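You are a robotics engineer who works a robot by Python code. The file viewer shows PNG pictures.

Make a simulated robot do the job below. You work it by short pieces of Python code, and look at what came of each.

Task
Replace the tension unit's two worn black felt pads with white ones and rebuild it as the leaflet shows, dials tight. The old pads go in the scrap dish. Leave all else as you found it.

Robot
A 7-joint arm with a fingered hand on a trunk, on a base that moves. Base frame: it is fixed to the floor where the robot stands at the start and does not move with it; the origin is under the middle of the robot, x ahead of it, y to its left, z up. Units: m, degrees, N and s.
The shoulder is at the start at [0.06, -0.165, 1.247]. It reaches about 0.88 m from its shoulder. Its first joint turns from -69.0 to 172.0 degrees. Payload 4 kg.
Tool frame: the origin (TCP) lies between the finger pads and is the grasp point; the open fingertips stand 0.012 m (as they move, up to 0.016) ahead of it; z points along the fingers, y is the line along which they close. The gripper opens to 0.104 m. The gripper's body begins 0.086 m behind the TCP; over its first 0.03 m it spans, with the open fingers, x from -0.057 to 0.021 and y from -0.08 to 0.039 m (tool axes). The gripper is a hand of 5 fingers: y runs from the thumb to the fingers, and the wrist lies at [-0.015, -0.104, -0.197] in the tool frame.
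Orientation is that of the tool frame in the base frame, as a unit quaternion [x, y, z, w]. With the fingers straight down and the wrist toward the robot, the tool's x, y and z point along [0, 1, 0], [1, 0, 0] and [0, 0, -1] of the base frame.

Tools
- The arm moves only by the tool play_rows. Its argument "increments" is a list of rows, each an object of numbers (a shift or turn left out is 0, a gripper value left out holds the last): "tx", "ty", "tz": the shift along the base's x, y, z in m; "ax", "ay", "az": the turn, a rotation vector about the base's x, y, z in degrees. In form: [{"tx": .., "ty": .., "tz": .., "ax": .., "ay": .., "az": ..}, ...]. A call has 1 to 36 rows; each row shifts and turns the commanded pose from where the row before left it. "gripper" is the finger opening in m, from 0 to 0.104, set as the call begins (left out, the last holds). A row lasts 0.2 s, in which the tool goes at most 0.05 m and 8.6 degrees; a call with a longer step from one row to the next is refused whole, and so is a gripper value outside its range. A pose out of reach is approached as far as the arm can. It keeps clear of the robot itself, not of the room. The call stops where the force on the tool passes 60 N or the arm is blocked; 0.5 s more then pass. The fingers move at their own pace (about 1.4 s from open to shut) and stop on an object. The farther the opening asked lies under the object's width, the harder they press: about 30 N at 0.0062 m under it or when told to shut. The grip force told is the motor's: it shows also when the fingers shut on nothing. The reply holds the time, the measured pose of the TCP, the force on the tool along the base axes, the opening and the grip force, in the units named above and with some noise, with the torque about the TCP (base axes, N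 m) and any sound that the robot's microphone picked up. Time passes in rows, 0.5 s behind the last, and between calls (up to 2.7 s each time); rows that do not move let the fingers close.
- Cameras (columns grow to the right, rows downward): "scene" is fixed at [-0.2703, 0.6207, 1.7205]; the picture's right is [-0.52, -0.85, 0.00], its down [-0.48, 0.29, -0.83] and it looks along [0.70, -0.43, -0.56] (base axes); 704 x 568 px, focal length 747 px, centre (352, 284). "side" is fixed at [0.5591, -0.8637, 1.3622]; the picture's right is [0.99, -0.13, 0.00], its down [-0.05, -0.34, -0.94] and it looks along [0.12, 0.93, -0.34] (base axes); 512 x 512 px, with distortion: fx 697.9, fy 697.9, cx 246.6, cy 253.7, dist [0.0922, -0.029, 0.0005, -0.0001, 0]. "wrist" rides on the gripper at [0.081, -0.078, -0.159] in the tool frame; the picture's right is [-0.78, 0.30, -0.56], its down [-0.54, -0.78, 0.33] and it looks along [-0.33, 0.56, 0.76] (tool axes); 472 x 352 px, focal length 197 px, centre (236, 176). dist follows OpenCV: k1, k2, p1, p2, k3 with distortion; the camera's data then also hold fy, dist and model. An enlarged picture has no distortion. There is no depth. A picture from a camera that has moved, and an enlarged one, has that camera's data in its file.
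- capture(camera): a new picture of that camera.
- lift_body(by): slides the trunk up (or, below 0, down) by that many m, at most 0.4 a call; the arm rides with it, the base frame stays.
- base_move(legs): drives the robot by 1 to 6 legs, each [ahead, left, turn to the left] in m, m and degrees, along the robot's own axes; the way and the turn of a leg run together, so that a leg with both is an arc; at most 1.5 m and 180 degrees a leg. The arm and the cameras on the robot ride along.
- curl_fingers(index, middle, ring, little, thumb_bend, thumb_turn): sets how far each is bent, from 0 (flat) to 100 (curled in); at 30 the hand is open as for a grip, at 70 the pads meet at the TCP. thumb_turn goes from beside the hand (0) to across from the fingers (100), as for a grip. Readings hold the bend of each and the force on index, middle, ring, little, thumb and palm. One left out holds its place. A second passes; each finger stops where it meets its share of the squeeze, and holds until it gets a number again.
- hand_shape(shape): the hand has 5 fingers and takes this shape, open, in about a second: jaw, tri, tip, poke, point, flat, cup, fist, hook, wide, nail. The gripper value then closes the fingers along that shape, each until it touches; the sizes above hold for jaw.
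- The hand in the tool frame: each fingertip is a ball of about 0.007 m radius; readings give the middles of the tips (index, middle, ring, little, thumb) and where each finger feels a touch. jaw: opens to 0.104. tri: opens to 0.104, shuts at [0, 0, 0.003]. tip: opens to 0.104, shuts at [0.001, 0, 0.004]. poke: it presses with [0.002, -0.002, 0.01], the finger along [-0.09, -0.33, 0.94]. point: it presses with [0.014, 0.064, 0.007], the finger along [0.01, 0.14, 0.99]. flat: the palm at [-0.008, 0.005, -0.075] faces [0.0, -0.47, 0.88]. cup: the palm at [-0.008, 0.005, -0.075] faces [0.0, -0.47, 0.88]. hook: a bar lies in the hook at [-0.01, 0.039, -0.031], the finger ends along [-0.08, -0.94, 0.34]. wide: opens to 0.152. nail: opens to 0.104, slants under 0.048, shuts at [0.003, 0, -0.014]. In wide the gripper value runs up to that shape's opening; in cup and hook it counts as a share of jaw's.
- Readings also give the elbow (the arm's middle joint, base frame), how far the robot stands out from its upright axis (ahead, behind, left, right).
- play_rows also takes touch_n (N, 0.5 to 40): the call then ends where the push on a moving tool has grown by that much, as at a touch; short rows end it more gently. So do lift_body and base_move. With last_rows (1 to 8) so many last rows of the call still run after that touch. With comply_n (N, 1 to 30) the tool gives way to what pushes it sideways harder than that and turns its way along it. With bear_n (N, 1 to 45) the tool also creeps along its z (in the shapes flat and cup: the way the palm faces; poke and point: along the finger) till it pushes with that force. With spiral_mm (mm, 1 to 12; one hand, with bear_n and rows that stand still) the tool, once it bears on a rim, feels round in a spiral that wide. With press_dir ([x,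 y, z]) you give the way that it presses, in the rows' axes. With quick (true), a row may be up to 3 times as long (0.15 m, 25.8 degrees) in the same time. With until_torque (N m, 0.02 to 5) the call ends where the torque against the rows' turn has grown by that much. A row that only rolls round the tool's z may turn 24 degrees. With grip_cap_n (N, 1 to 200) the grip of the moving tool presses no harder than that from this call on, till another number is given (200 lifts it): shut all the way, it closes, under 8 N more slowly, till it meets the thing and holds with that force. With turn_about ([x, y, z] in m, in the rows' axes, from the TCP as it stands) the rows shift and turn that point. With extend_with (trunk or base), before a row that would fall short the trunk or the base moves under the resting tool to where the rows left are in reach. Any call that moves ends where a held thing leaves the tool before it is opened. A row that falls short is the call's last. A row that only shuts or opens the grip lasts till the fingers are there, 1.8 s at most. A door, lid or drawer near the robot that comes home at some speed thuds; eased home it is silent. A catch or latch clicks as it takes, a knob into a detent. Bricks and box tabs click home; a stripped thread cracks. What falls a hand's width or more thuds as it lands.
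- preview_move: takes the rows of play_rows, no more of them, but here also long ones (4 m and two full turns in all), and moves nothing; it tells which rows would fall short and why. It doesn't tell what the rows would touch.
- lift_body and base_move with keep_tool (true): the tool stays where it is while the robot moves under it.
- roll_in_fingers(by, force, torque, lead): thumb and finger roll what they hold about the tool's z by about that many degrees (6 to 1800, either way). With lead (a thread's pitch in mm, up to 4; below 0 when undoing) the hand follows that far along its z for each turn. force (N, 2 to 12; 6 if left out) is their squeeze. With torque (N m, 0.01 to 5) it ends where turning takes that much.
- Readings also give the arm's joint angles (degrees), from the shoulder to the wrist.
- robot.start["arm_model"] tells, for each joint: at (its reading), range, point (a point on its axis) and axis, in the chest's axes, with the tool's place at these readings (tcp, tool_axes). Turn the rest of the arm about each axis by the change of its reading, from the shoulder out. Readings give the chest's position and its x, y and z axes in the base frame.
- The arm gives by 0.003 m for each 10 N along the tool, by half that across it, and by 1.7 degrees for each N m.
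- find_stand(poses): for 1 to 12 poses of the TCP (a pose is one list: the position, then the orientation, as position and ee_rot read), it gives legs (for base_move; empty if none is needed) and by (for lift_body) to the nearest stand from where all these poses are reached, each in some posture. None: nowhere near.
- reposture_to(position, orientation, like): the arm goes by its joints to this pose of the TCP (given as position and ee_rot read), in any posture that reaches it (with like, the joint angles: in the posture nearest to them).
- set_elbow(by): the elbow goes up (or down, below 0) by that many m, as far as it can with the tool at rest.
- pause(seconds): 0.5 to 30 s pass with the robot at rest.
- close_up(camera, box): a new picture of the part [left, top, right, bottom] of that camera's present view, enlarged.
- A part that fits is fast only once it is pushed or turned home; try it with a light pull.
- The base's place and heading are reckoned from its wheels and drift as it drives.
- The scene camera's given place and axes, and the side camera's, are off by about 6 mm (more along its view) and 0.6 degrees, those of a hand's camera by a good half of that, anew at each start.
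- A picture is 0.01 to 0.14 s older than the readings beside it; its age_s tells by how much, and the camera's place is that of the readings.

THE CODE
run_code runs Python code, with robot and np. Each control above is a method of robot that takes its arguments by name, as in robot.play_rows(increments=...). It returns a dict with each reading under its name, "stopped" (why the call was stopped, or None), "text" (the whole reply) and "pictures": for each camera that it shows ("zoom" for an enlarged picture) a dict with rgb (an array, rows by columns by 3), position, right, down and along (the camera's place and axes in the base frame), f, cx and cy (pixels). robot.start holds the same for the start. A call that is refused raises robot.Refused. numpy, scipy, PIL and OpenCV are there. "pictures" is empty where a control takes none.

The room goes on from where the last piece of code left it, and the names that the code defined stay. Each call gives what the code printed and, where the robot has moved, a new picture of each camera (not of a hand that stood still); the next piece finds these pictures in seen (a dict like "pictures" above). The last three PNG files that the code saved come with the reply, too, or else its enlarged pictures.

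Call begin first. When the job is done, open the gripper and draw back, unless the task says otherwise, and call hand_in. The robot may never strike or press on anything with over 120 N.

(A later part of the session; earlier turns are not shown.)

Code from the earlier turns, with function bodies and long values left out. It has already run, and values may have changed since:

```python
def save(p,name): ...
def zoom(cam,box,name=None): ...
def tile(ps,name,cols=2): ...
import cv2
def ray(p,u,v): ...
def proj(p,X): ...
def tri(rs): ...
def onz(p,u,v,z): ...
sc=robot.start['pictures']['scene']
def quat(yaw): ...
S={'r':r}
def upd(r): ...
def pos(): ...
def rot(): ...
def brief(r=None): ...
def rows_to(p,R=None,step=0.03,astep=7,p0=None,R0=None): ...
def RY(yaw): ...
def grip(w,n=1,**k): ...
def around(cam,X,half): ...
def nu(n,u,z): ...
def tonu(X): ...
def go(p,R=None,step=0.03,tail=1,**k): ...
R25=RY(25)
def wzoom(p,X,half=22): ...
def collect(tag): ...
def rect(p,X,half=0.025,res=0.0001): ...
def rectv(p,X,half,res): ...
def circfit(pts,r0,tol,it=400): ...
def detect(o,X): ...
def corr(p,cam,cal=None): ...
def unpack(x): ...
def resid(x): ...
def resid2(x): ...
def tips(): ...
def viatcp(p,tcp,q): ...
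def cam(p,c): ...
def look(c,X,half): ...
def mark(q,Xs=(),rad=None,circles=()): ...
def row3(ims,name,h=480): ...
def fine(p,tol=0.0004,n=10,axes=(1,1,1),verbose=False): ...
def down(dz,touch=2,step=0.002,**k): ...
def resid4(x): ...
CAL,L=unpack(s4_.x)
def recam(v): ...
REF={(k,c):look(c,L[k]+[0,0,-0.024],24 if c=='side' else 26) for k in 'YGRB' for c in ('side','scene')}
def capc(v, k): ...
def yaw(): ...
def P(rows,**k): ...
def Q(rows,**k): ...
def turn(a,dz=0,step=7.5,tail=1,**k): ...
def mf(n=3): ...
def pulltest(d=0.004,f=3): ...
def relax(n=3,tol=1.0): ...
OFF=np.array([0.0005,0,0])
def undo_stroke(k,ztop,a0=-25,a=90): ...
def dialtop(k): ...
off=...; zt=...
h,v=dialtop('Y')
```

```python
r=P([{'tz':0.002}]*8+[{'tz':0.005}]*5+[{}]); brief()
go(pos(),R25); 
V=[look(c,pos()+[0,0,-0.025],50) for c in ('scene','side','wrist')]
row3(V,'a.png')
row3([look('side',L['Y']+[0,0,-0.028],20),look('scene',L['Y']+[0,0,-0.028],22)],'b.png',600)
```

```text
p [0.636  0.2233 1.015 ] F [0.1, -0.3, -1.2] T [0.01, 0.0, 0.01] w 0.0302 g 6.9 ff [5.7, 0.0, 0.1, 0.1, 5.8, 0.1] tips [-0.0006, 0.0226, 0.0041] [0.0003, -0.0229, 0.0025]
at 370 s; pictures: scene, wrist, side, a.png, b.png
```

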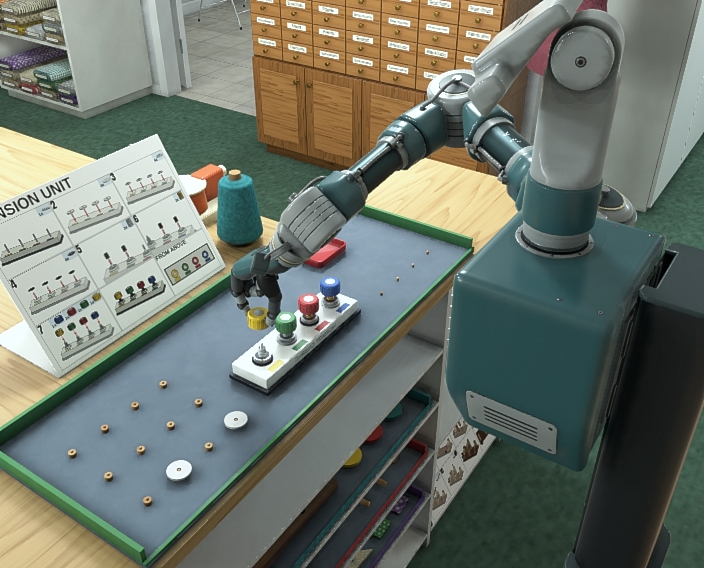

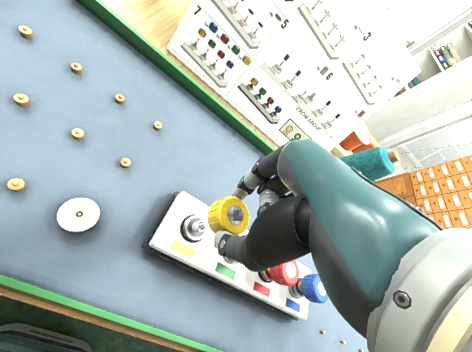

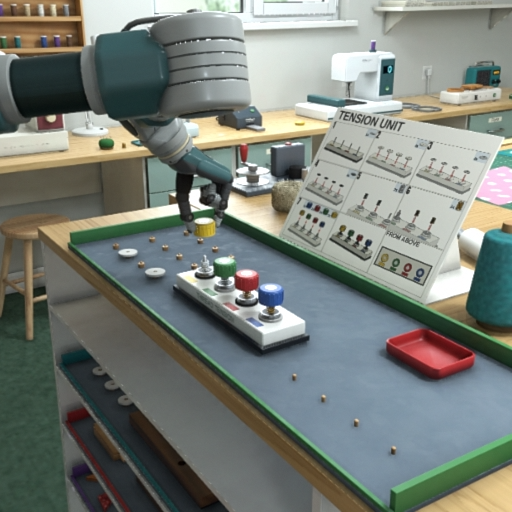

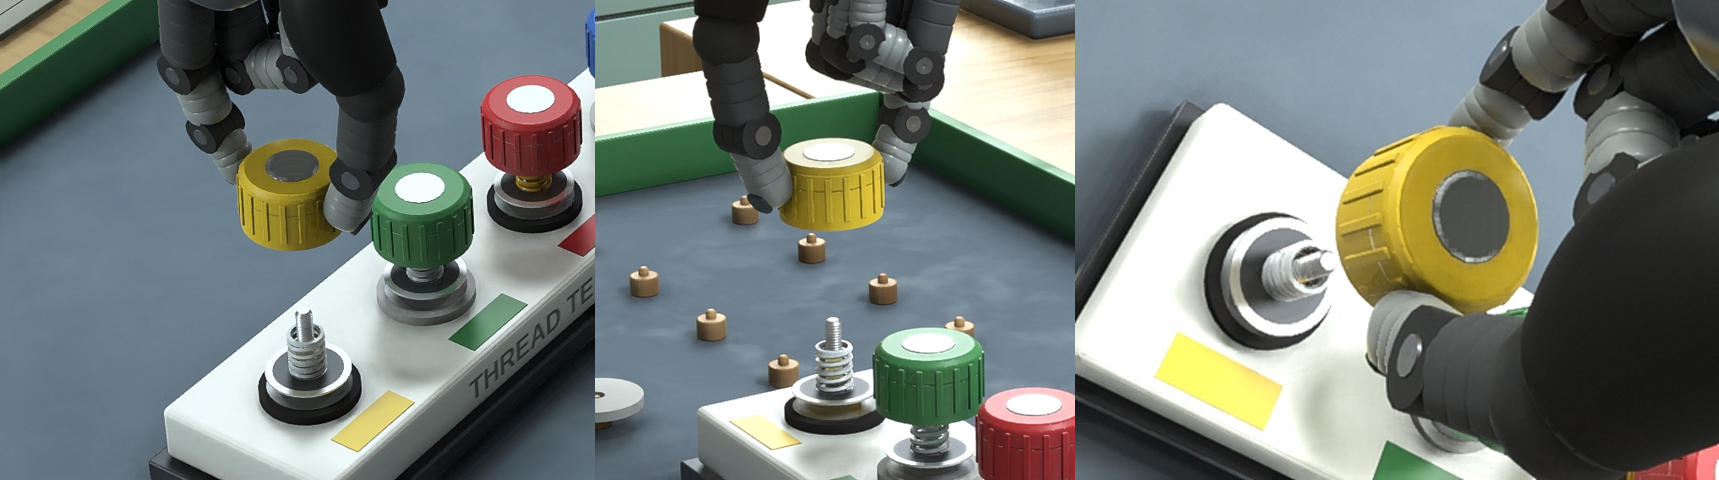

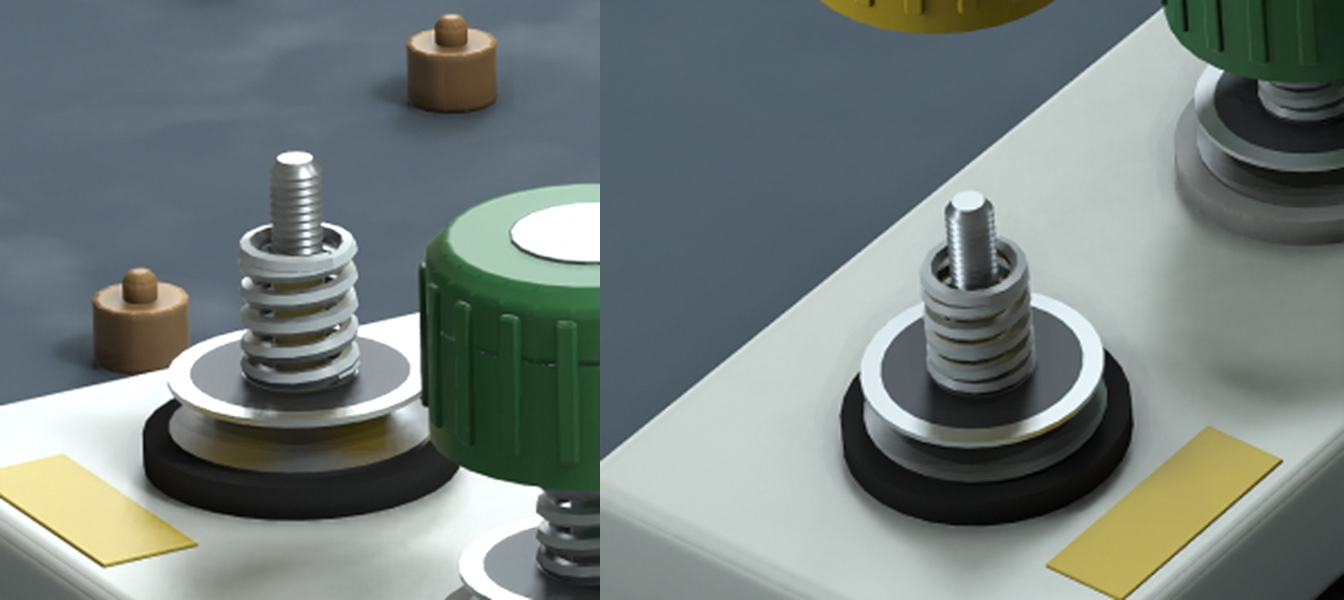

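```python
DY=nu(0.775,-0.07,0)
go(DY+[0,0,1.015],R25); go(DY+[0,0,0.92],R25,step=0.015)
r=down(0.025,2,0.001); brief(); print(mf())
V=[look(c,pos()+[0,0,-0.005],40) for c in ('scene','side','wrist')]
row3(V,'a.png')
```

```text
STOPPED: stopped in row 19: the force on the tool changed by as much as was asked; the commanded pose now lies on the row's line, as far along as the tool got
p [0.7315 0.2665 0.9046] F [-0.2, 0.0, 1.8] T [0.0, 0.01, -0.02] w 0.0302 g 7.0 ff [6.4, 0.1, 0.0, 0.1, 6.7, 0.0] tips [-0.0006, 0.0226, 0.0041] [-0.0001, -0.0229, 0.0022]
[ 0.23 -0.09  0.87]
at 378 s; pictures: scene, wrist, side, a.png
```

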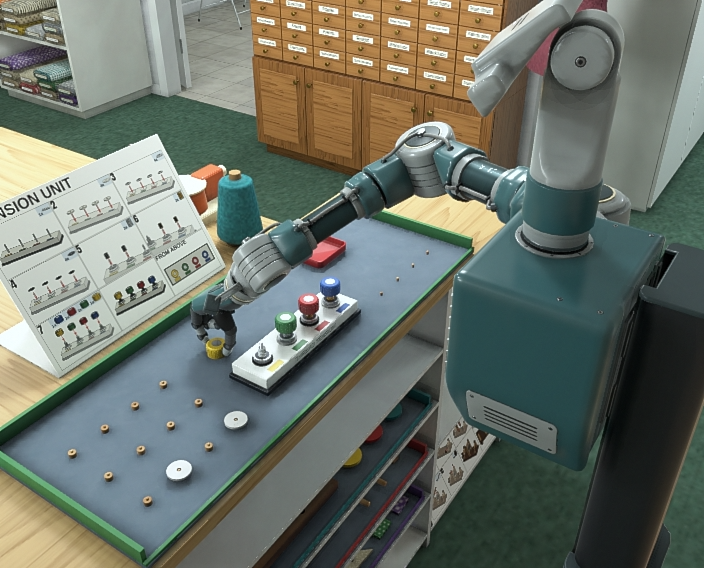

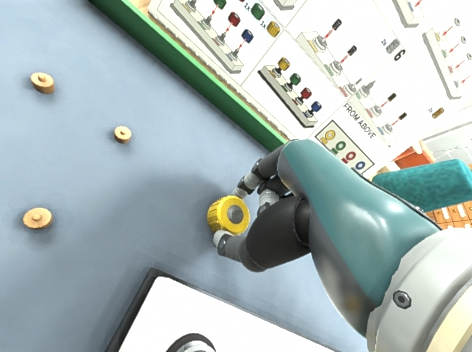

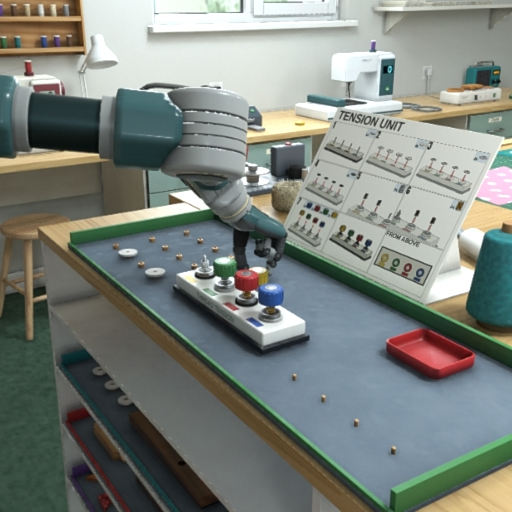

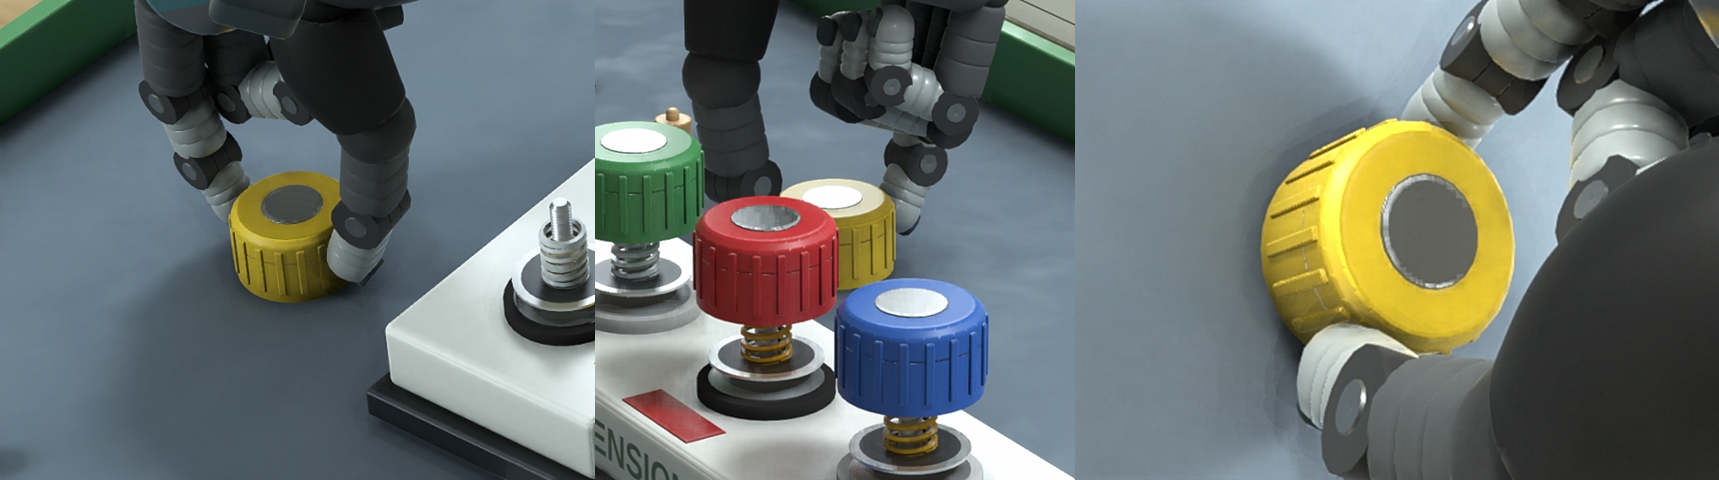

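```python
DYp=pos(); grip(0.048); go(pos()+[0,0,0.10],step=0.02)
k='R'; go(L[k]+[0,0,0.03],RY(-25)); print(S['r']['elbow'],S['r']['joint angles'])
REF2={c:look(c,L['G']+[0,0,-0.03],60) for c in('side','scene')}
C=L[k]+[0,0,-0.0068]+OFF
go(C+[0,0,0.015],step=0.01); fine(C+[0,0,0.015],tol=0.001,n=4); down(0.015,4,0.003); fine(C,tol=0.0008,n=5)
r=P([{}],gripper=0.0,grip_cap_n=14); print(relax()); brief()
for i in range(12):
    r=P([{'az':2.0},{},{}]); print(round(yaw(),1),r['torque'],r['mean force'],r['fingertips'][0],r['fingertips'][4])
row3([look(c,L[k]+[0,0,-0.015],40) for c in ('scene','side','wrist')],'a.png')
```

```text
[0.59, -0.1789, 1.2566] [89.8, 45.1, -101.1, 116.4, 52.9, -99.3, 120.6]
[ 1.35 -2.87  0.13]
p [0.6878 0.1035 0.9637] F [-1.1, -1.6, -0.4] T [0.0, 0.0, -0.03] w 0.0302 g 13.8 ff [12.6, 0.0, 0.1, 0.1, 13.0, 0.0] tips [0.0006, 0.0219, 0.0036] [0.0, -0.0235, 0.0021]
-23.0 [-0.03, 0.04, -0.04] [-1.77, -0.56, 0.3] [0.0006, 0.0219, 0.0036] [0.0007, -0.0233, 0.0026]
-21.2 [0.01, 0.04, -0.05] [-2.26, -0.62, 0.37] [0.0006, 0.0219, 0.0036] [0.0018, -0.0229, 0.0033]
-19.1 [0.01, 0.07, -0.09] [-1.96, -0.48, 0.47] [0.0014, 0.0207, 0.004] [0.0018, -0.0229, 0.0033]
-17.1 [-0.01, 0.04, -0.09] [-0.77, -0.53, 0.03] [0.0015, 0.0225, 0.0042] [0.0018, -0.0229, 0.0033]
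-15.4 [0.01, 0.03, -0.16] [0.63, -1.27, -0.23] [0.0, 0.0221, 0.0041] [0.0018, -0.0229, 0.0033]
-13.4 [0.01, 0.05, -0.18] [0.44, 0.57, -0.15] [0.0, 0.0221, 0.0041] [0.0007, -0.0228, 0.0033]
-11.3 [-0.03, 0.07, -0.22] [-1.22, 0.52, -0.12] [0.0, 0.0206, 0.0035] [0.0026, -0.0231, 0.0031]
-9.2 [0.02, -0.03, -0.18] [-1.43, 0.01, -0.04] [0.0, 0.0206, 0.0035] [0.0026, -0.0231, 0.0031]
-7.5 [-0.01, 0.0, -0.25] [-1.28, 1.86, -0.06] [0.0, 0.0206, 0.0035] [0.0026, -0.0231, 0.0031]
-5.4 [-0.03, 0.0, -0.27] [0.16, 1.1, 0.25] [0.0, 0.0206, 0.0035] [0.001, -0.0227, 0.0026]
-3.3 [0.03, 0.0, -0.28] [-0.85, 1.03, -0.82] [0.0, 0.0206, 0.0035] [-0.0002, -0.0235, 0.0025]
-1.1 [0.04, 0.01, -0.24] [0.3, 2.1, -0.33] [0.0, 0.0206, 0.0035] [-0.0007, -0.0234, 0.0025]
at 406 s; pictures: scene, wrist, side, a.png
```

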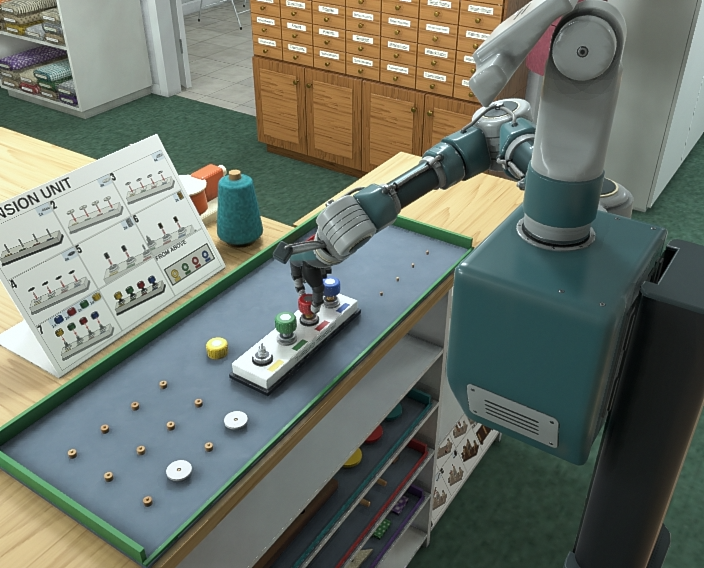

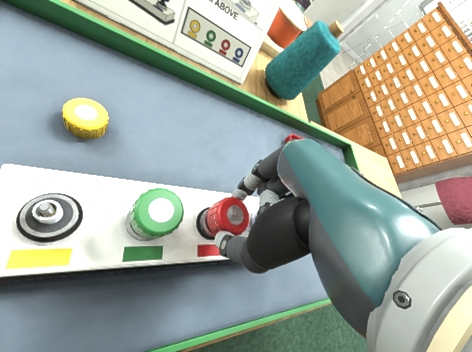

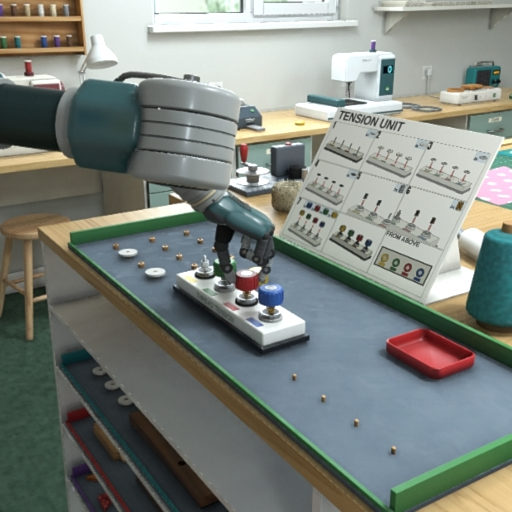

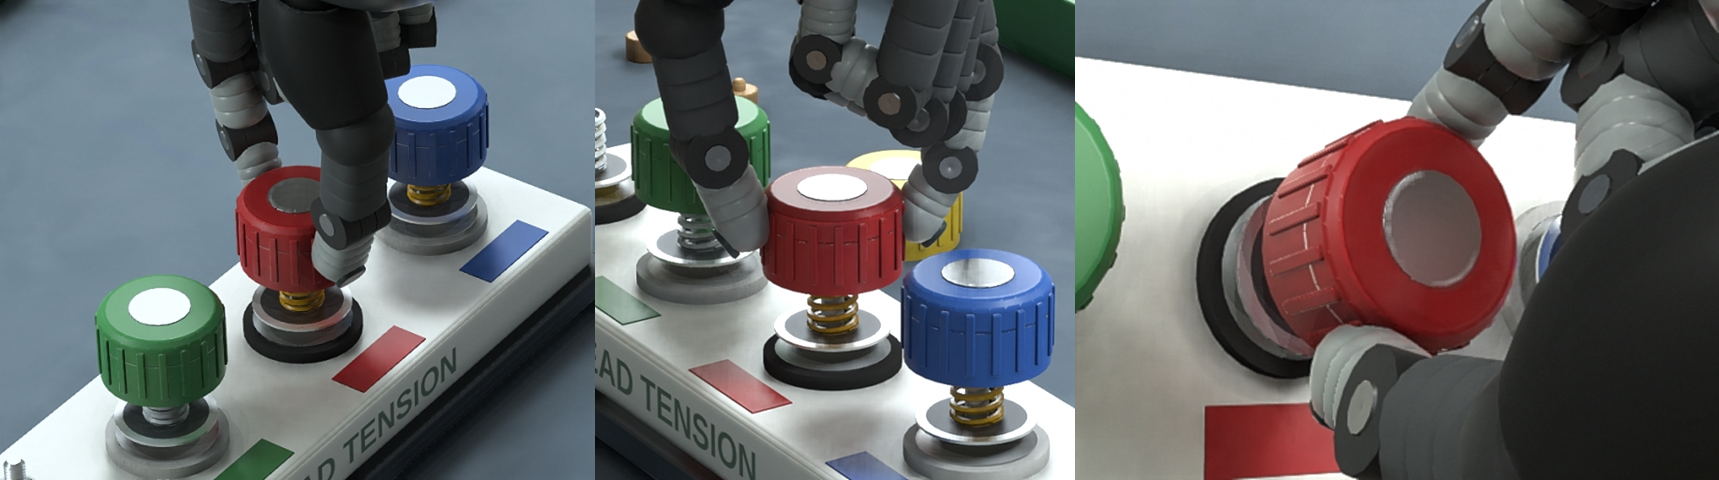

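```python
def shift(a,b,box):
    A=cv2.cvtColor(np.asarray(a['rgb']).astype(np.uint8),cv2.COLOR_RGB2GRAY).astype(np.float32)[box[1]:box[3],box[0]:box[2]]
    B=cv2.cvtColor(np.asarray(b['rgb']).astype(np.uint8),cv2.COLOR_RGB2GRAY).astype(np.float32)[box[1]:box[3],box[0]:box[2]]
    return np.array(cv2.phaseCorrelate(A,B,cv2.createHanningWindow(A.shape[::-1],cv2.CV_32F))[0])
for i in range(12):
    r=P([{'az':3.0},{},{}]); print(round(yaw(),1),r['torque'],r['mean force'],r['fingertips'][0],r['fingertips'][4])
    if abs(r['torque'][2])>0.5: break
row3([REF['R','side'],look('side',L['R']+[0,0,-0.024],24),REF['B','side'],look('side',L['B']+[0,0,-0.024],24)],'a.png',450)
```

```text
1.5 [0.01, -0.02, -0.22] [-0.16, 1.53, 0.26] [0.0, 0.0206, 0.0035] [-0.0007, -0.0234, 0.0025]
4.6 [0.02, 0.05, -0.18] [-0.02, 2.62, 0.22] [0.0, 0.0206, 0.0035] [-0.0007, -0.0234, 0.0025]
7.7 [0.01, 0.02, -0.2] [-0.84, 1.88, -0.37] [0.0, 0.0206, 0.0035] [-0.0007, -0.0234, 0.0025]
10.6 [0.0, 0.02, -0.19] [-0.34, 1.71, -0.16] [0.0, 0.0206, 0.0035] [-0.0007, -0.0234, 0.0025]
13.8 [0.0, 0.01, -0.2] [-0.53, 2.39, -0.02] [0.0, 0.0206, 0.0035] [-0.0007, -0.0234, 0.0025]
16.7 [0.0, 0.05, -0.19] [-1.14, 2.11, 0.03] [0.0, 0.0206, 0.0035] [0.0001, -0.0222, 0.0027]
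19.5 [0.02, 0.02, -0.16] [-1.19, 1.03, 0.2] [0.0, 0.0206, 0.0035] [0.0001, -0.0222, 0.0027]
22.6 [-0.03, 0.02, -0.17] [-1.14, -0.01, 0.09] [0.0, 0.0206, 0.0035] [0.0001, -0.0222, 0.0027]
25.7 [-0.01, 0.02, -0.16] [-1.38, 0.38, 0.47] [0.0, 0.0206, 0.0035] [0.0001, -0.0222, 0.0027]
28.4 [-0.02, 0.05, -0.17] [-0.51, -0.68, -0.07] [0.0, 0.0206, 0.0035] [0.0001, -0.0222, 0.0027]
31.7 [-0.02, 0.05, -0.16] [-1.85, 0.44, -0.52] [0.0, 0.0206, 0.0035] [0.0001, -0.0222, 0.0027]
34.7 [0.02, 0.01, -0.17] [-0.02, 0.58, -1.19] [0.0, 0.0206, 0.0035] [0.0001, -0.0222, 0.0027]
at 414 s; pictures: scene, wrist, side, a.png
```

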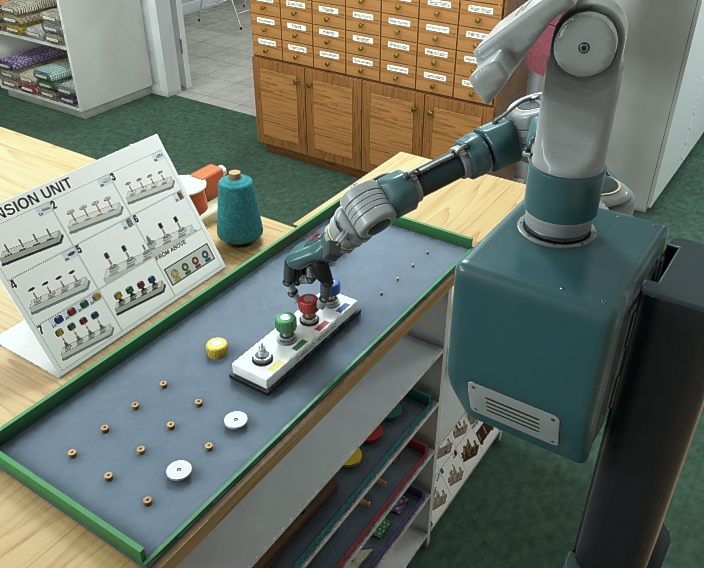

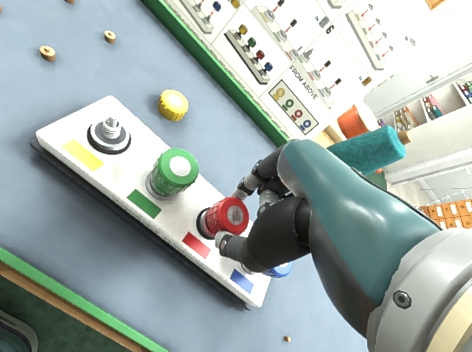

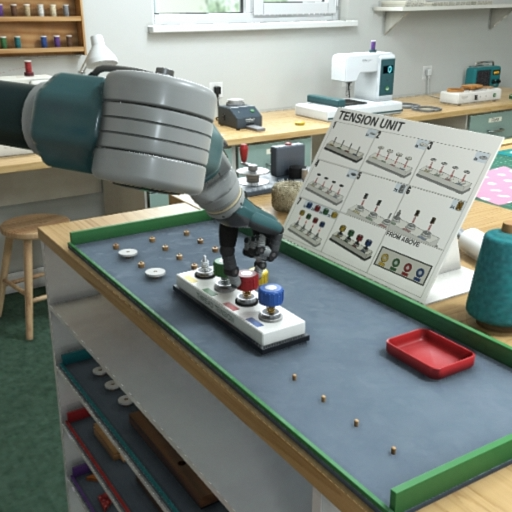

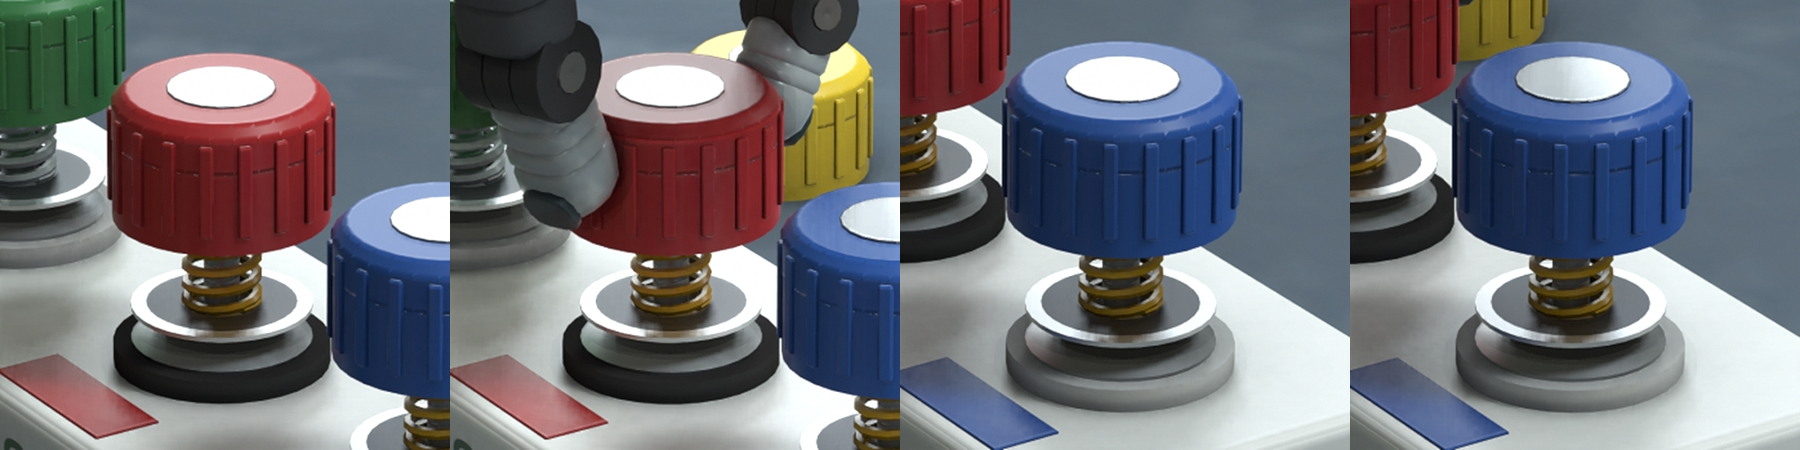

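```python
for i in range(6):
    r=P([{'az':5.0},{},{}]); print(round(yaw(),1),r['torque'][2],end='; ')
grip(0.046)
def undo_stroke(k,ztop,a0=-25,a=90,cap=7,test=True):
    C=np.r_[L[k][:2],ztop-0.0068]+OFF
    go(C,RY(a0)); fine(C,tol=0.0008,n=5)
    r=P([{}],gripper=0.0,grip_cap_n=cap); F0=relax(); w=S['r']['width']; p0=pos()
    r=turn(a,a/360*0.001,step=5); T=S['r']['torque']; F1=mf(); p1=pos()
    off=False
    if test:
        off,dz,F2=pulltest(0.005,3.5)
        if not off: P([{'tz':-dz},{}])
    print(k,'T',T[2],'F0',F0,'F1',F1,((p1-C)*1e3).round(1),'off',off)
    if off: return True
    grip(0.046)
    return False
zt=0.9711
for i in range(12):
    off=undo_stroke('R',zt,cap=12 if i<2 else 7,test=i>9)
    if off: break
    zt+=0.00025
go(pos(),R25); h,v=dialtop('R'); print(h); row3([REF['R','side'],v],'b.png',512)
```

```text
39.6 -0.14; 44.7 -0.12; 49.8 -0.11; 55.0 -0.16; 60.0 -0.16; 64.6 -0.11; R T -0.04 F0 [ 0.71  0.51 -0.29] F1 [-2.31  1.16 -0.02] [ 0.4  0.7 -0.2] off False
R T -0.04 F0 [-0.22 -1.07  0.36] F1 [-2.7   0.67  0.  ] [1.6 0.9 0.8] off False
R T -0.03 F0 [ 1.6  -0.08 -0.25] F1 [-3.26  2.55 -0.16] [ 1.3  0.5 -0.1] off False
R T -0.03 F0 [-0.1  -0.07  0.1 ] F1 [-2.04  1.26 -0.08] [ 0.4  0.4 -1.3] off False
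R T -0.02 F0 [0.31 0.66 0.13] F1 [-2.54  0.93  0.45] [-0.7  1.2 -0.9] off False
R T -0.04 F0 [-0.52  0.26  0.34] F1 [-0.3  -0.15 -0.02] [ 0.8  0.  -0.5] off False
R T -0.04 F0 [-0.47  0.52 -0.09] F1 [-1.36  1.95  1.13] [-0.4 -1.2  0.6] off False
R T -0.07 F0 [-0.24 -0.3   0.  ] F1 [-2.07  2.46  0.01] [-0.  -0.3  1.1] off False
R T -0.07 F0 [-0.4   0.02  0.26] F1 [-1.29  2.92  0.08] [-0.3  0.3 -0.7] off False
R T -0.04 F0 [-0.78  0.1   0.06] F1 [ 0.7   0.47 -0.23] [-0.2  0.4 -0.3] off False
R T -0.04 F0 [ 0.87  0.   -0.13] F1 [-2.4   1.36 -0.05] [-0.   0.5 -0.1] off False
R T -0.02 F0 [ 0.81  0.95 -0.26] F1 [-2.15  2.41  0.  ] [ 0.7 -0.3 -0.6] off False
2.68235618899638
at 613 s; pictures: scene, wrist, side, b.png
```

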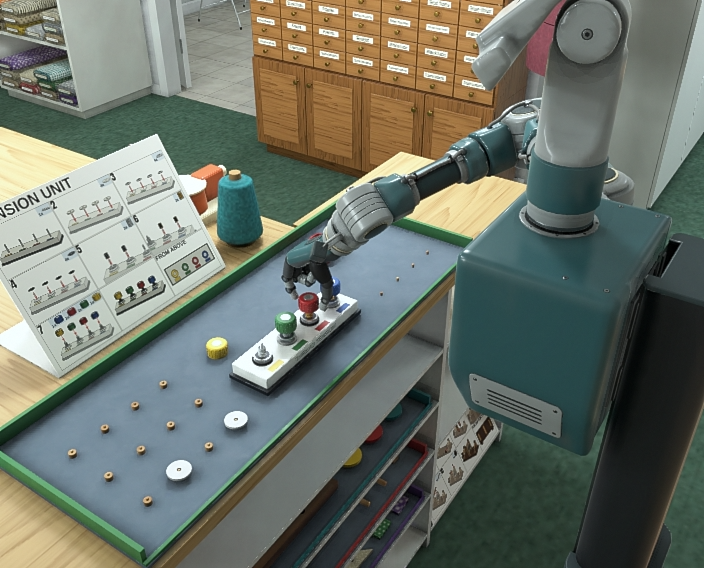

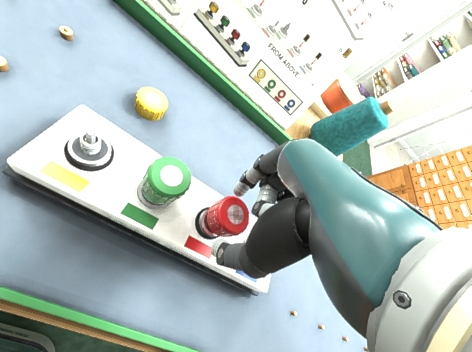

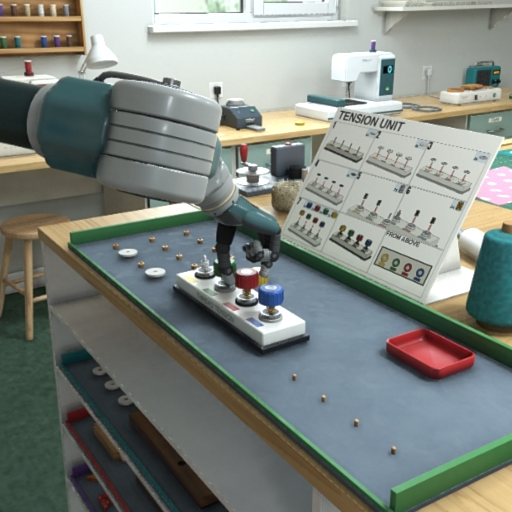

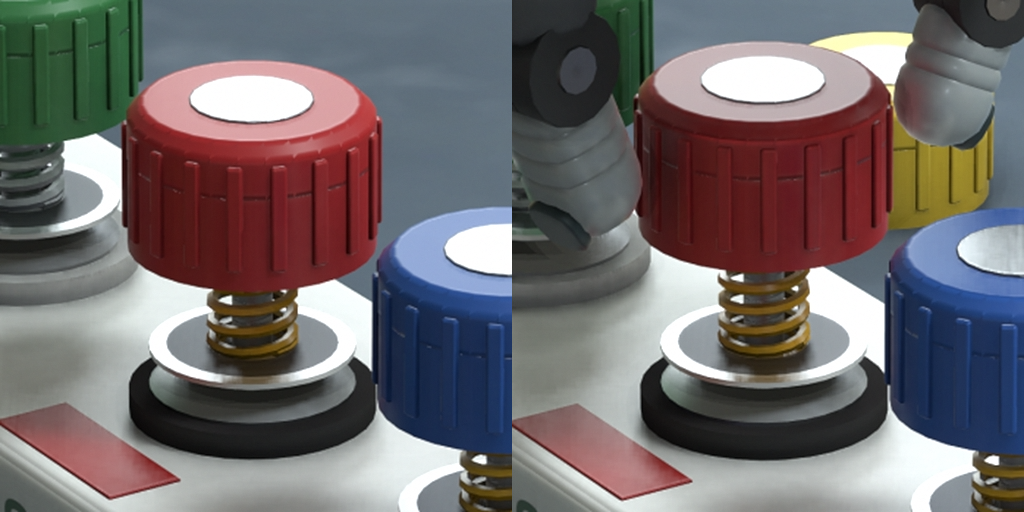

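```python
for i in range(7):
    off=undo_stroke('R',zt)
    if off: break
    zt+=0.00025
if off:
    r=P([{'tz':0.002}]*8+[{'tz':0.005}]*5+[{}]); brief()
    go(pos(),R25)
    V=[look(c,pos()+[0,0,-0.025],50) for c in ('scene','side','wrist')]
    row3(V,'a.png')
```

```text
R T -0.05 F0 [-0.72  0.25 -0.02] F1 [-2.79 -0.75  0.13] [0.3 1.5 1.4] off False
R T -0.07 F0 [-0.61  0.53  0.06] F1 [-3.71  1.71 -0.04] [ 1.2 -0.8  1.1] off False
R T -0.03 F0 [-0.2  -0.25 -0.08] F1 [-1.06  2.44 -0.21] [ 0.6 -0.5  0.3] off False
R T -0.03 F0 [ 0.59  0.32 -0.05] F1 [ 0.31  0.47 -0.2 ] [-0.1 -0.2 -0.4] off True
p [0.6878 0.1041 1.0145] F [0.6, -0.3, -0.2] T [-0.02, -0.04, 0.0] w 0.031 g 7.5 ff [6.5, 0.0, 0.0, 0.1, 6.5, 0.0] tips [-0.0006, 0.0226, 0.0039] [0.0, -0.024, 0.0027]
at 687 s; pictures: scene, wrist, side, a.png
```

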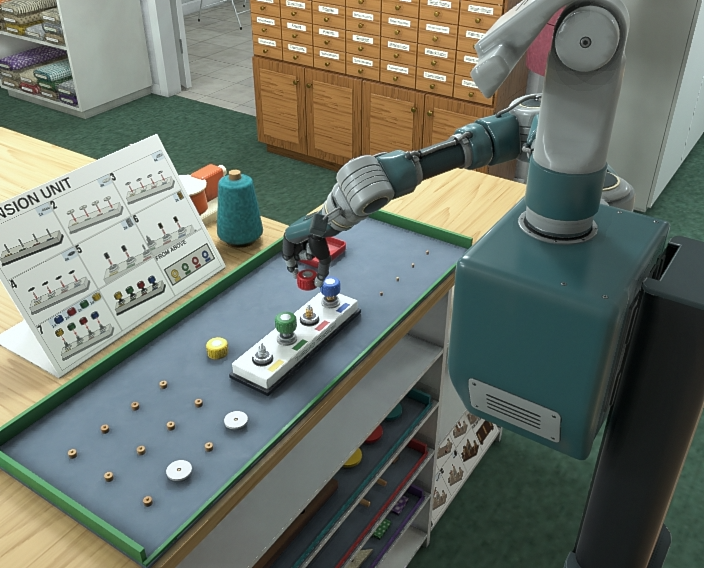

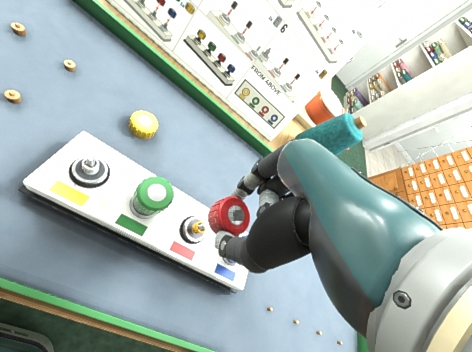

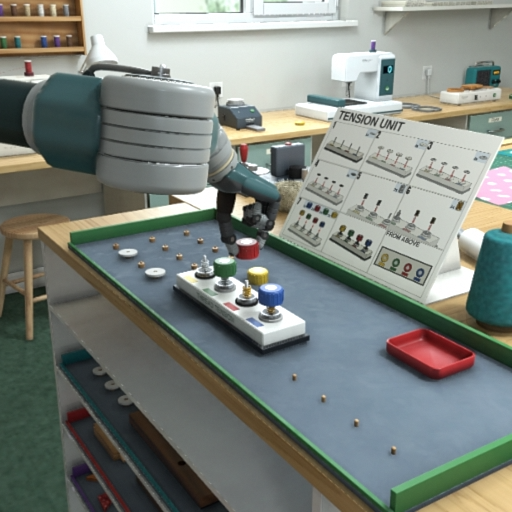

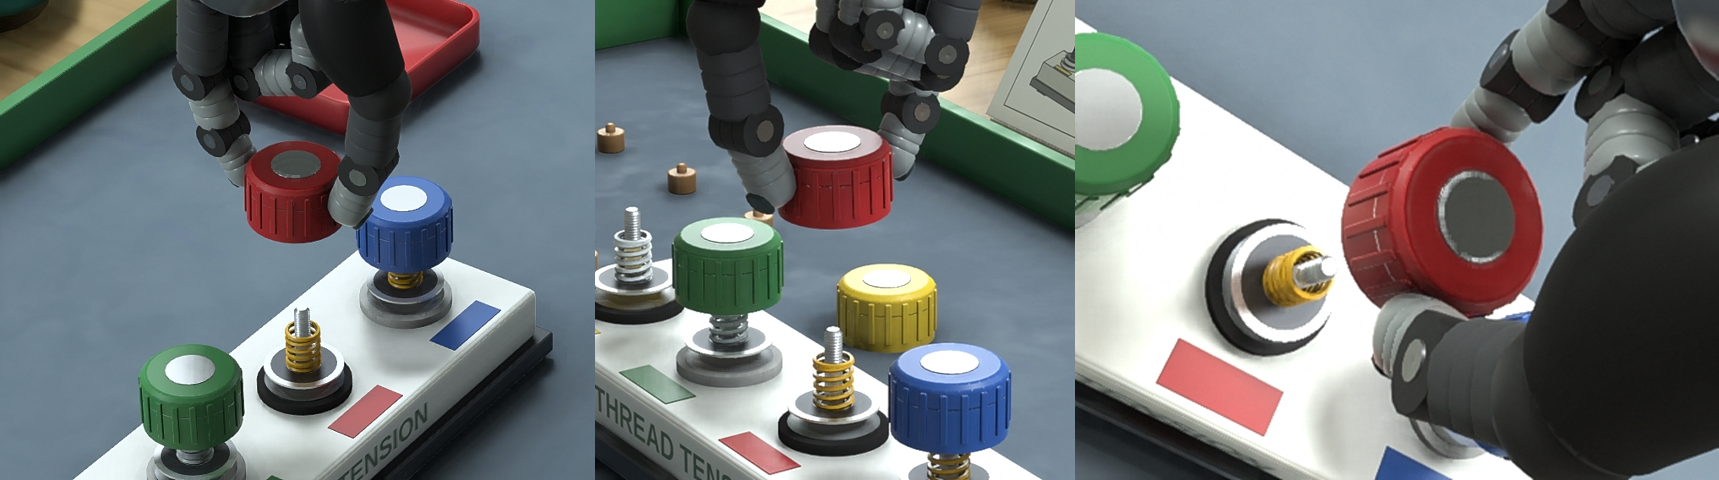

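```python
DR=nu(0.775,-0.2,0)
go(DR+[0,0,1.015],R25); go(DR+[0,0,0.92],R25,step=0.015)
r=down(0.025,2,0.001); brief(); DRp=pos()
grip(0.048); go(pos()+[0,0,0.11],step=0.02)
go(nu(0.70,-0.30,1.05),R25); r=upd(robot.set_elbow(by=1.36-S['r']['elbow'][2])); print(r['elbow'],r['joint angles'],r['chest position']); upd(robot.pause(seconds=1))
M={}
for k in 'YR':
    for c in ('side','scene'): M[k,c]=look(c,L[k]+[0,0,-0.028],20)
row3([M['Y','side'],M['Y','scene']],'a.png',568);row3([M['R','side'],M['R','scene']],'b.png',568)
sp=[onz(corr(sc,'scene'),u,v,0.893) for u,v in ((381,293.5),(397.5,279),(413,265),(427.5,251.5))]
print([tonu(x) for x in sp])
for i in (0,1):
    for c in ('side','scene'): M[i,c]=look(c,sp[i],20)
tile([M[i,c] for i in (0,1) for c in ('side','scene')],'c.png')
```

```text
STOPPED: stopped in row 19: the force on the tool changed by as much as was asked; the commanded pose now lies on the row's line, as far along as the tool got
p [0.7874 0.1463 0.9024] F [1.5, 0.5, 1.1] T [-0.03, -0.02, 0.04] w 0.0307 g 7.0 ff [7.0, 0.0, 0.0, 0.1, 6.5, 0.0] tips [-0.0006, 0.0226, 0.0039] [0.0001, -0.0229, 0.0026]
[0.5128, -0.3105, 1.2612] [87.0, 71.1, -89.9, 111.9, 61.7, -60.1, 46.9] [0.1513, 0.0506, 1.2677]
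[array([ 0.6227, -0.3759,  0.893 ]), array([ 0.6207, -0.4383,  0.893 ]), array([ 0.6194, -0.5016,  0.893 ]), array([ 0.6189, -0.5657,  0.893 ])]
at 703 s; pictures: scene, wrist, side, a.png, b.png, c.png
```

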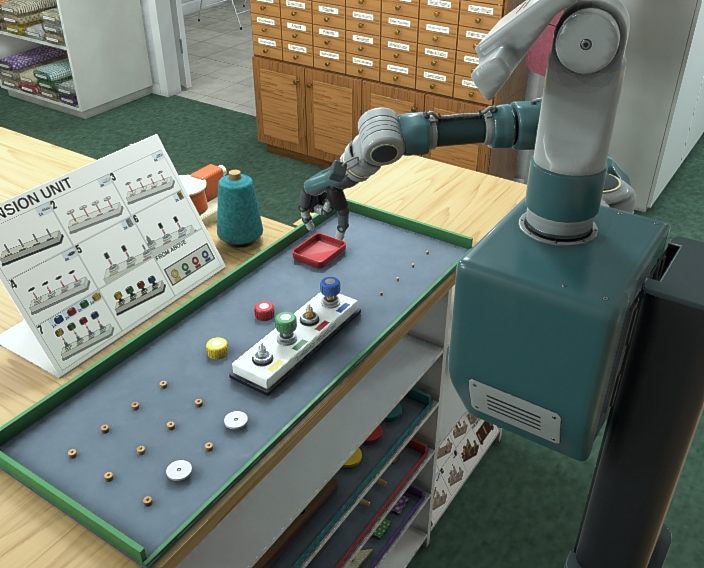

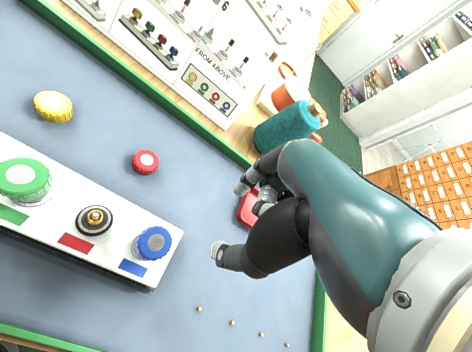

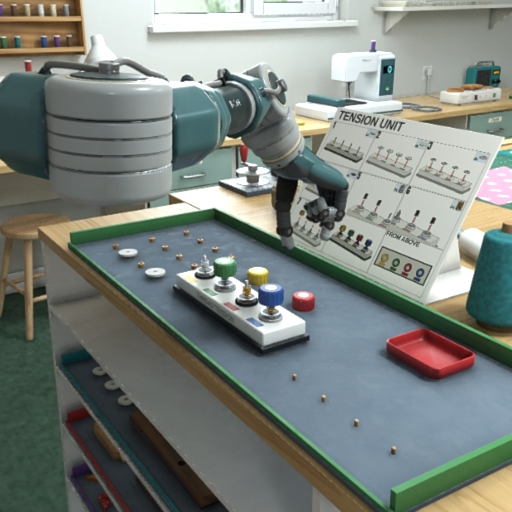

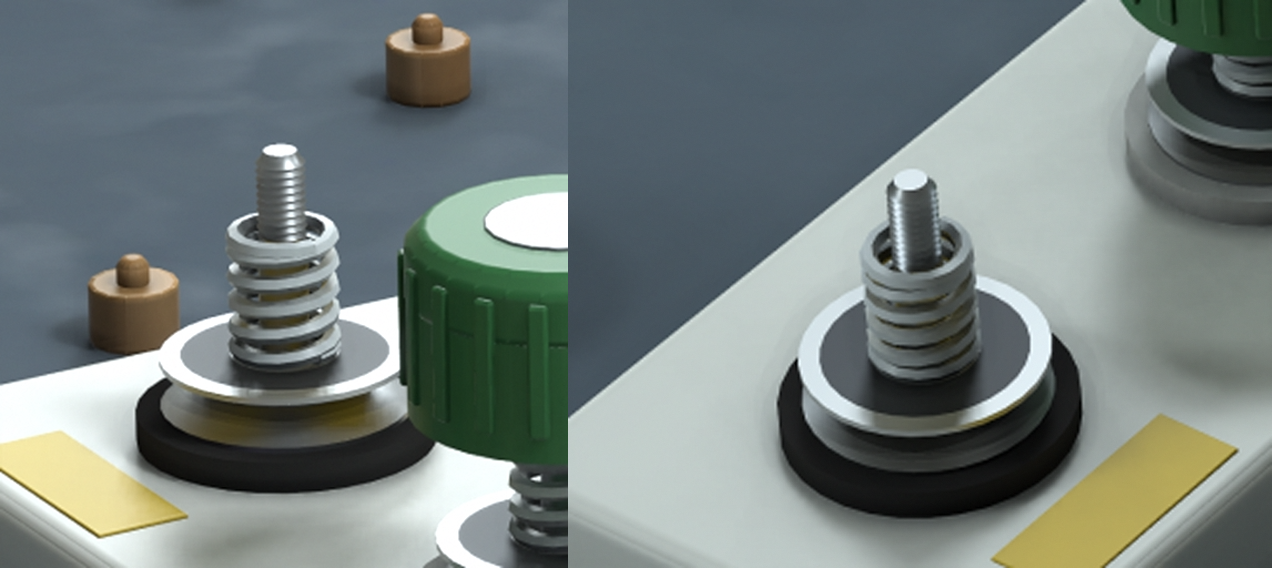

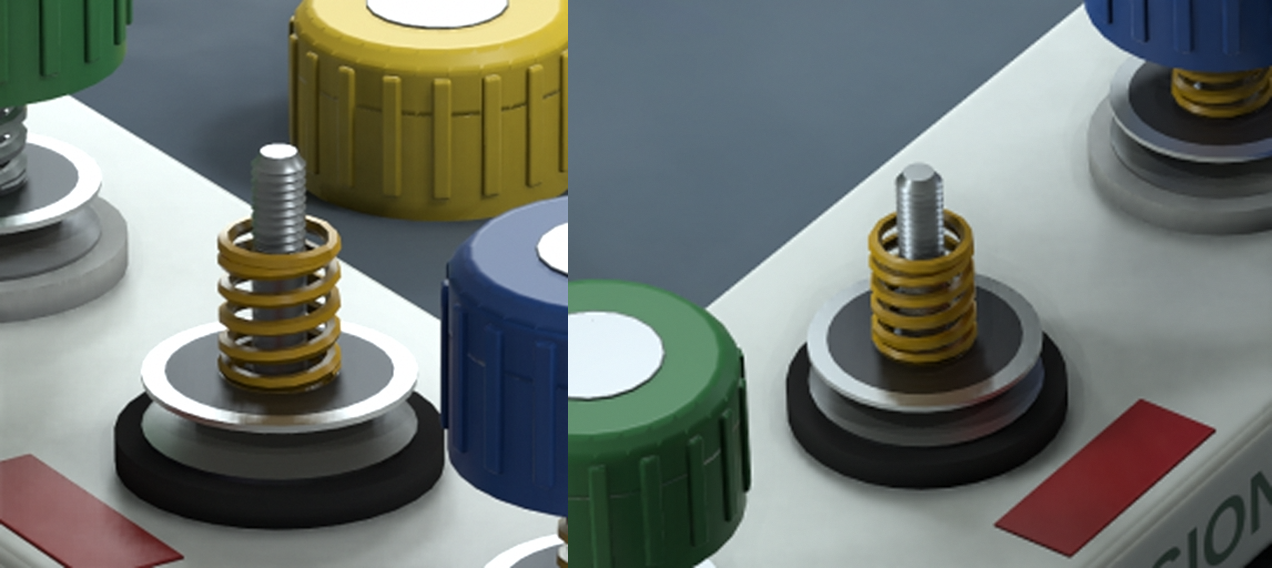

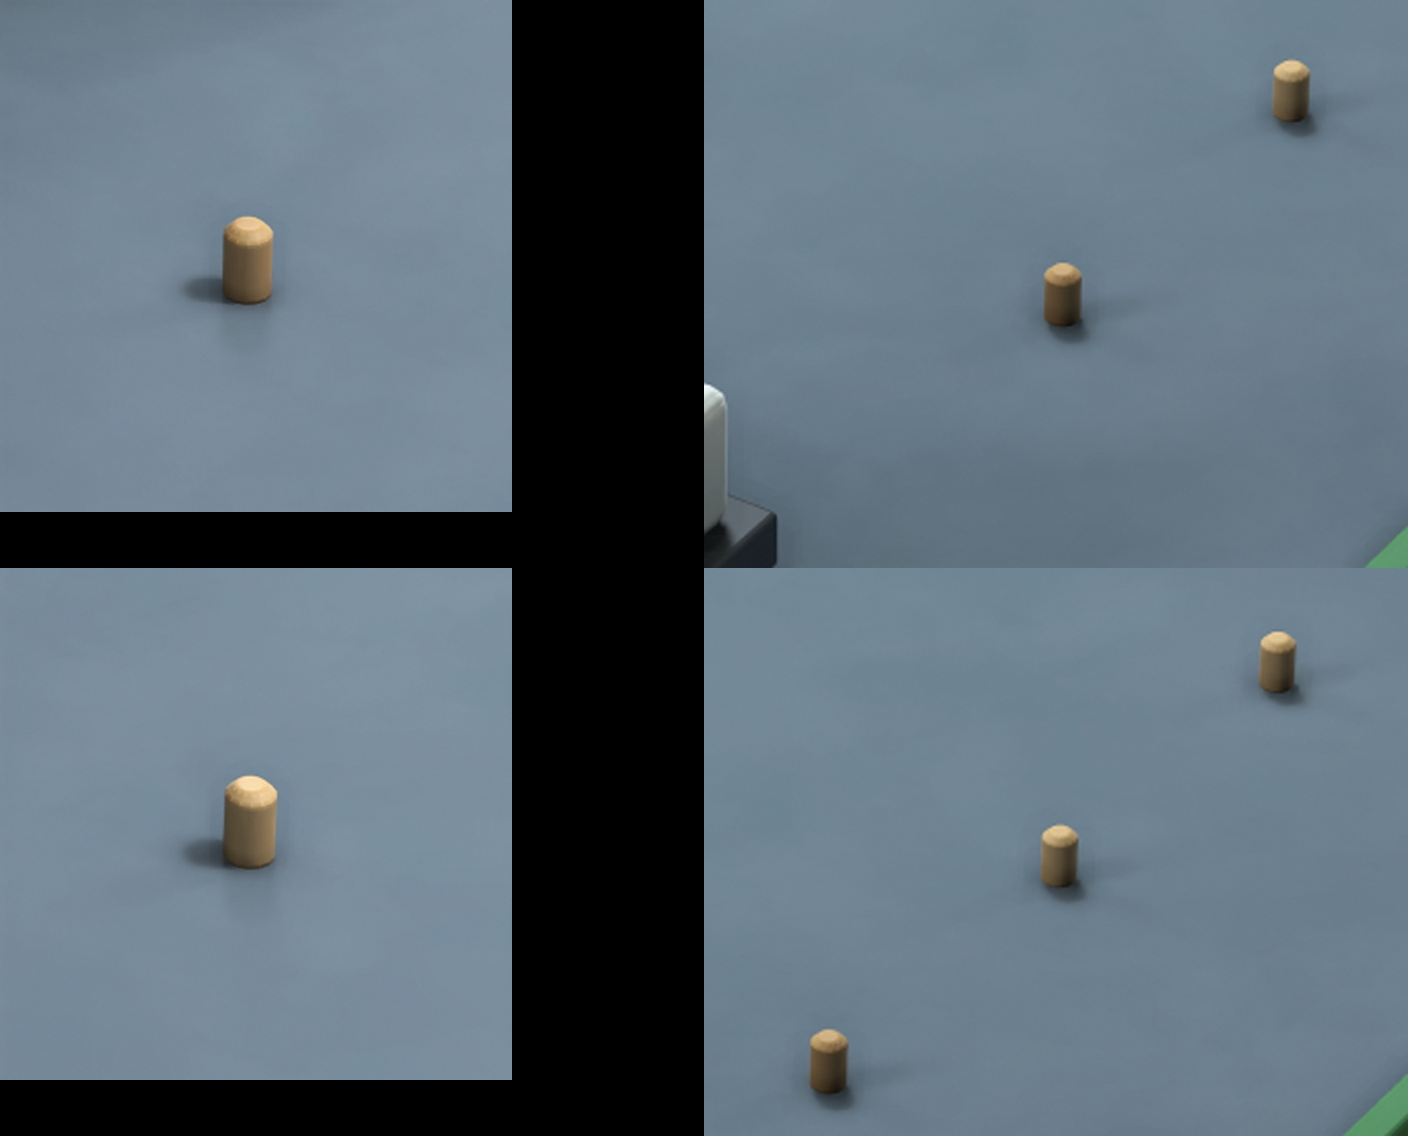

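```python
f=512/568
def T2(a,b): 
    X,e=tri([ray(*a),ray(*b)]); return X,round(e[0]*2000,2)
POST={}
POST['Y'],e=T2((M['Y','side'],280*f,150*f),(M['Y','scene'],910-568,179.5)); print(POST['Y'],e)
POST['R'],e=T2((M['R','side'],278*f,151.5*f),(M['R','scene'],918-568,172)); print(POST['R'],e)
print('springtop Y',T2((M['Y','side'],283*f,230*f),(M['Y','scene'],916-568,247)))
print('springtop R',T2((M['R','side'],279*f,238*f),(M['R','scene'],921-568,237)))
print('upper Y',T2((M['Y','side'],285*f,355*f),(M['Y','scene'],925-568,350)))
print('upper R',T2((M['R','side'],279*f,369*f),(M['R','scene'],925-568,336)))
PEG={}
PEG[0],e=T2((M[0,'side'],248,224),(M[0,'scene'],1063-704,269)); print(PEG[0],e,tonu(PEG[0]))
PEG[1],e=T2((M[1,'side'],251,783-568),(M[1,'scene'],1060-704,831-568)); print(PEG[1],e,tonu(PEG[1]))
def big(q,s=2):
    z=dict(q); z['rgb']=cv2.resize(np.asarray(q['rgb']).astype(np.uint8),None,fx=s,fy=s,interpolation=cv2.INTER_CUBIC); z['f']=q['f']*s; z['cx']=q['cx']*s; z['cy']=q['cy']*s; return z
def at(k,z): return np.r_[POST[k][:2],z]
cs=[(at('R',z),r_) for z,r_ in ((0.9335,0.015),(0.9275,0.015),(0.927,0.018),(0.923,0.018),(0.9490,0.0066))]
row3([mark(big(M['R',c]),circles=cs) for c in ('side','scene')],'a.png',850)
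```

```text
[0.634  0.2246 0.959 ] 0.2
[0.6866 0.1038 0.9591] 0.19
springtop Y (array([0.6341, 0.2246, 0.9489]), np.float64(0.12))
springtop R (array([0.6867, 0.1038, 0.9491]), np.float64(0.12))
upper Y (array([0.6341, 0.2246, 0.9332]), np.float64(0.43))
upper R (array([0.6866, 0.1039, 0.9337]), np.float64(0.07))
[ 0.7224 -0.078   0.8972] 0.35 [ 0.6218 -0.376   0.8972]
[ 0.7469 -0.1347  0.8974] 0.55 [ 0.62   -0.4377  0.8974]
at 703 s; pictures: a.png
```

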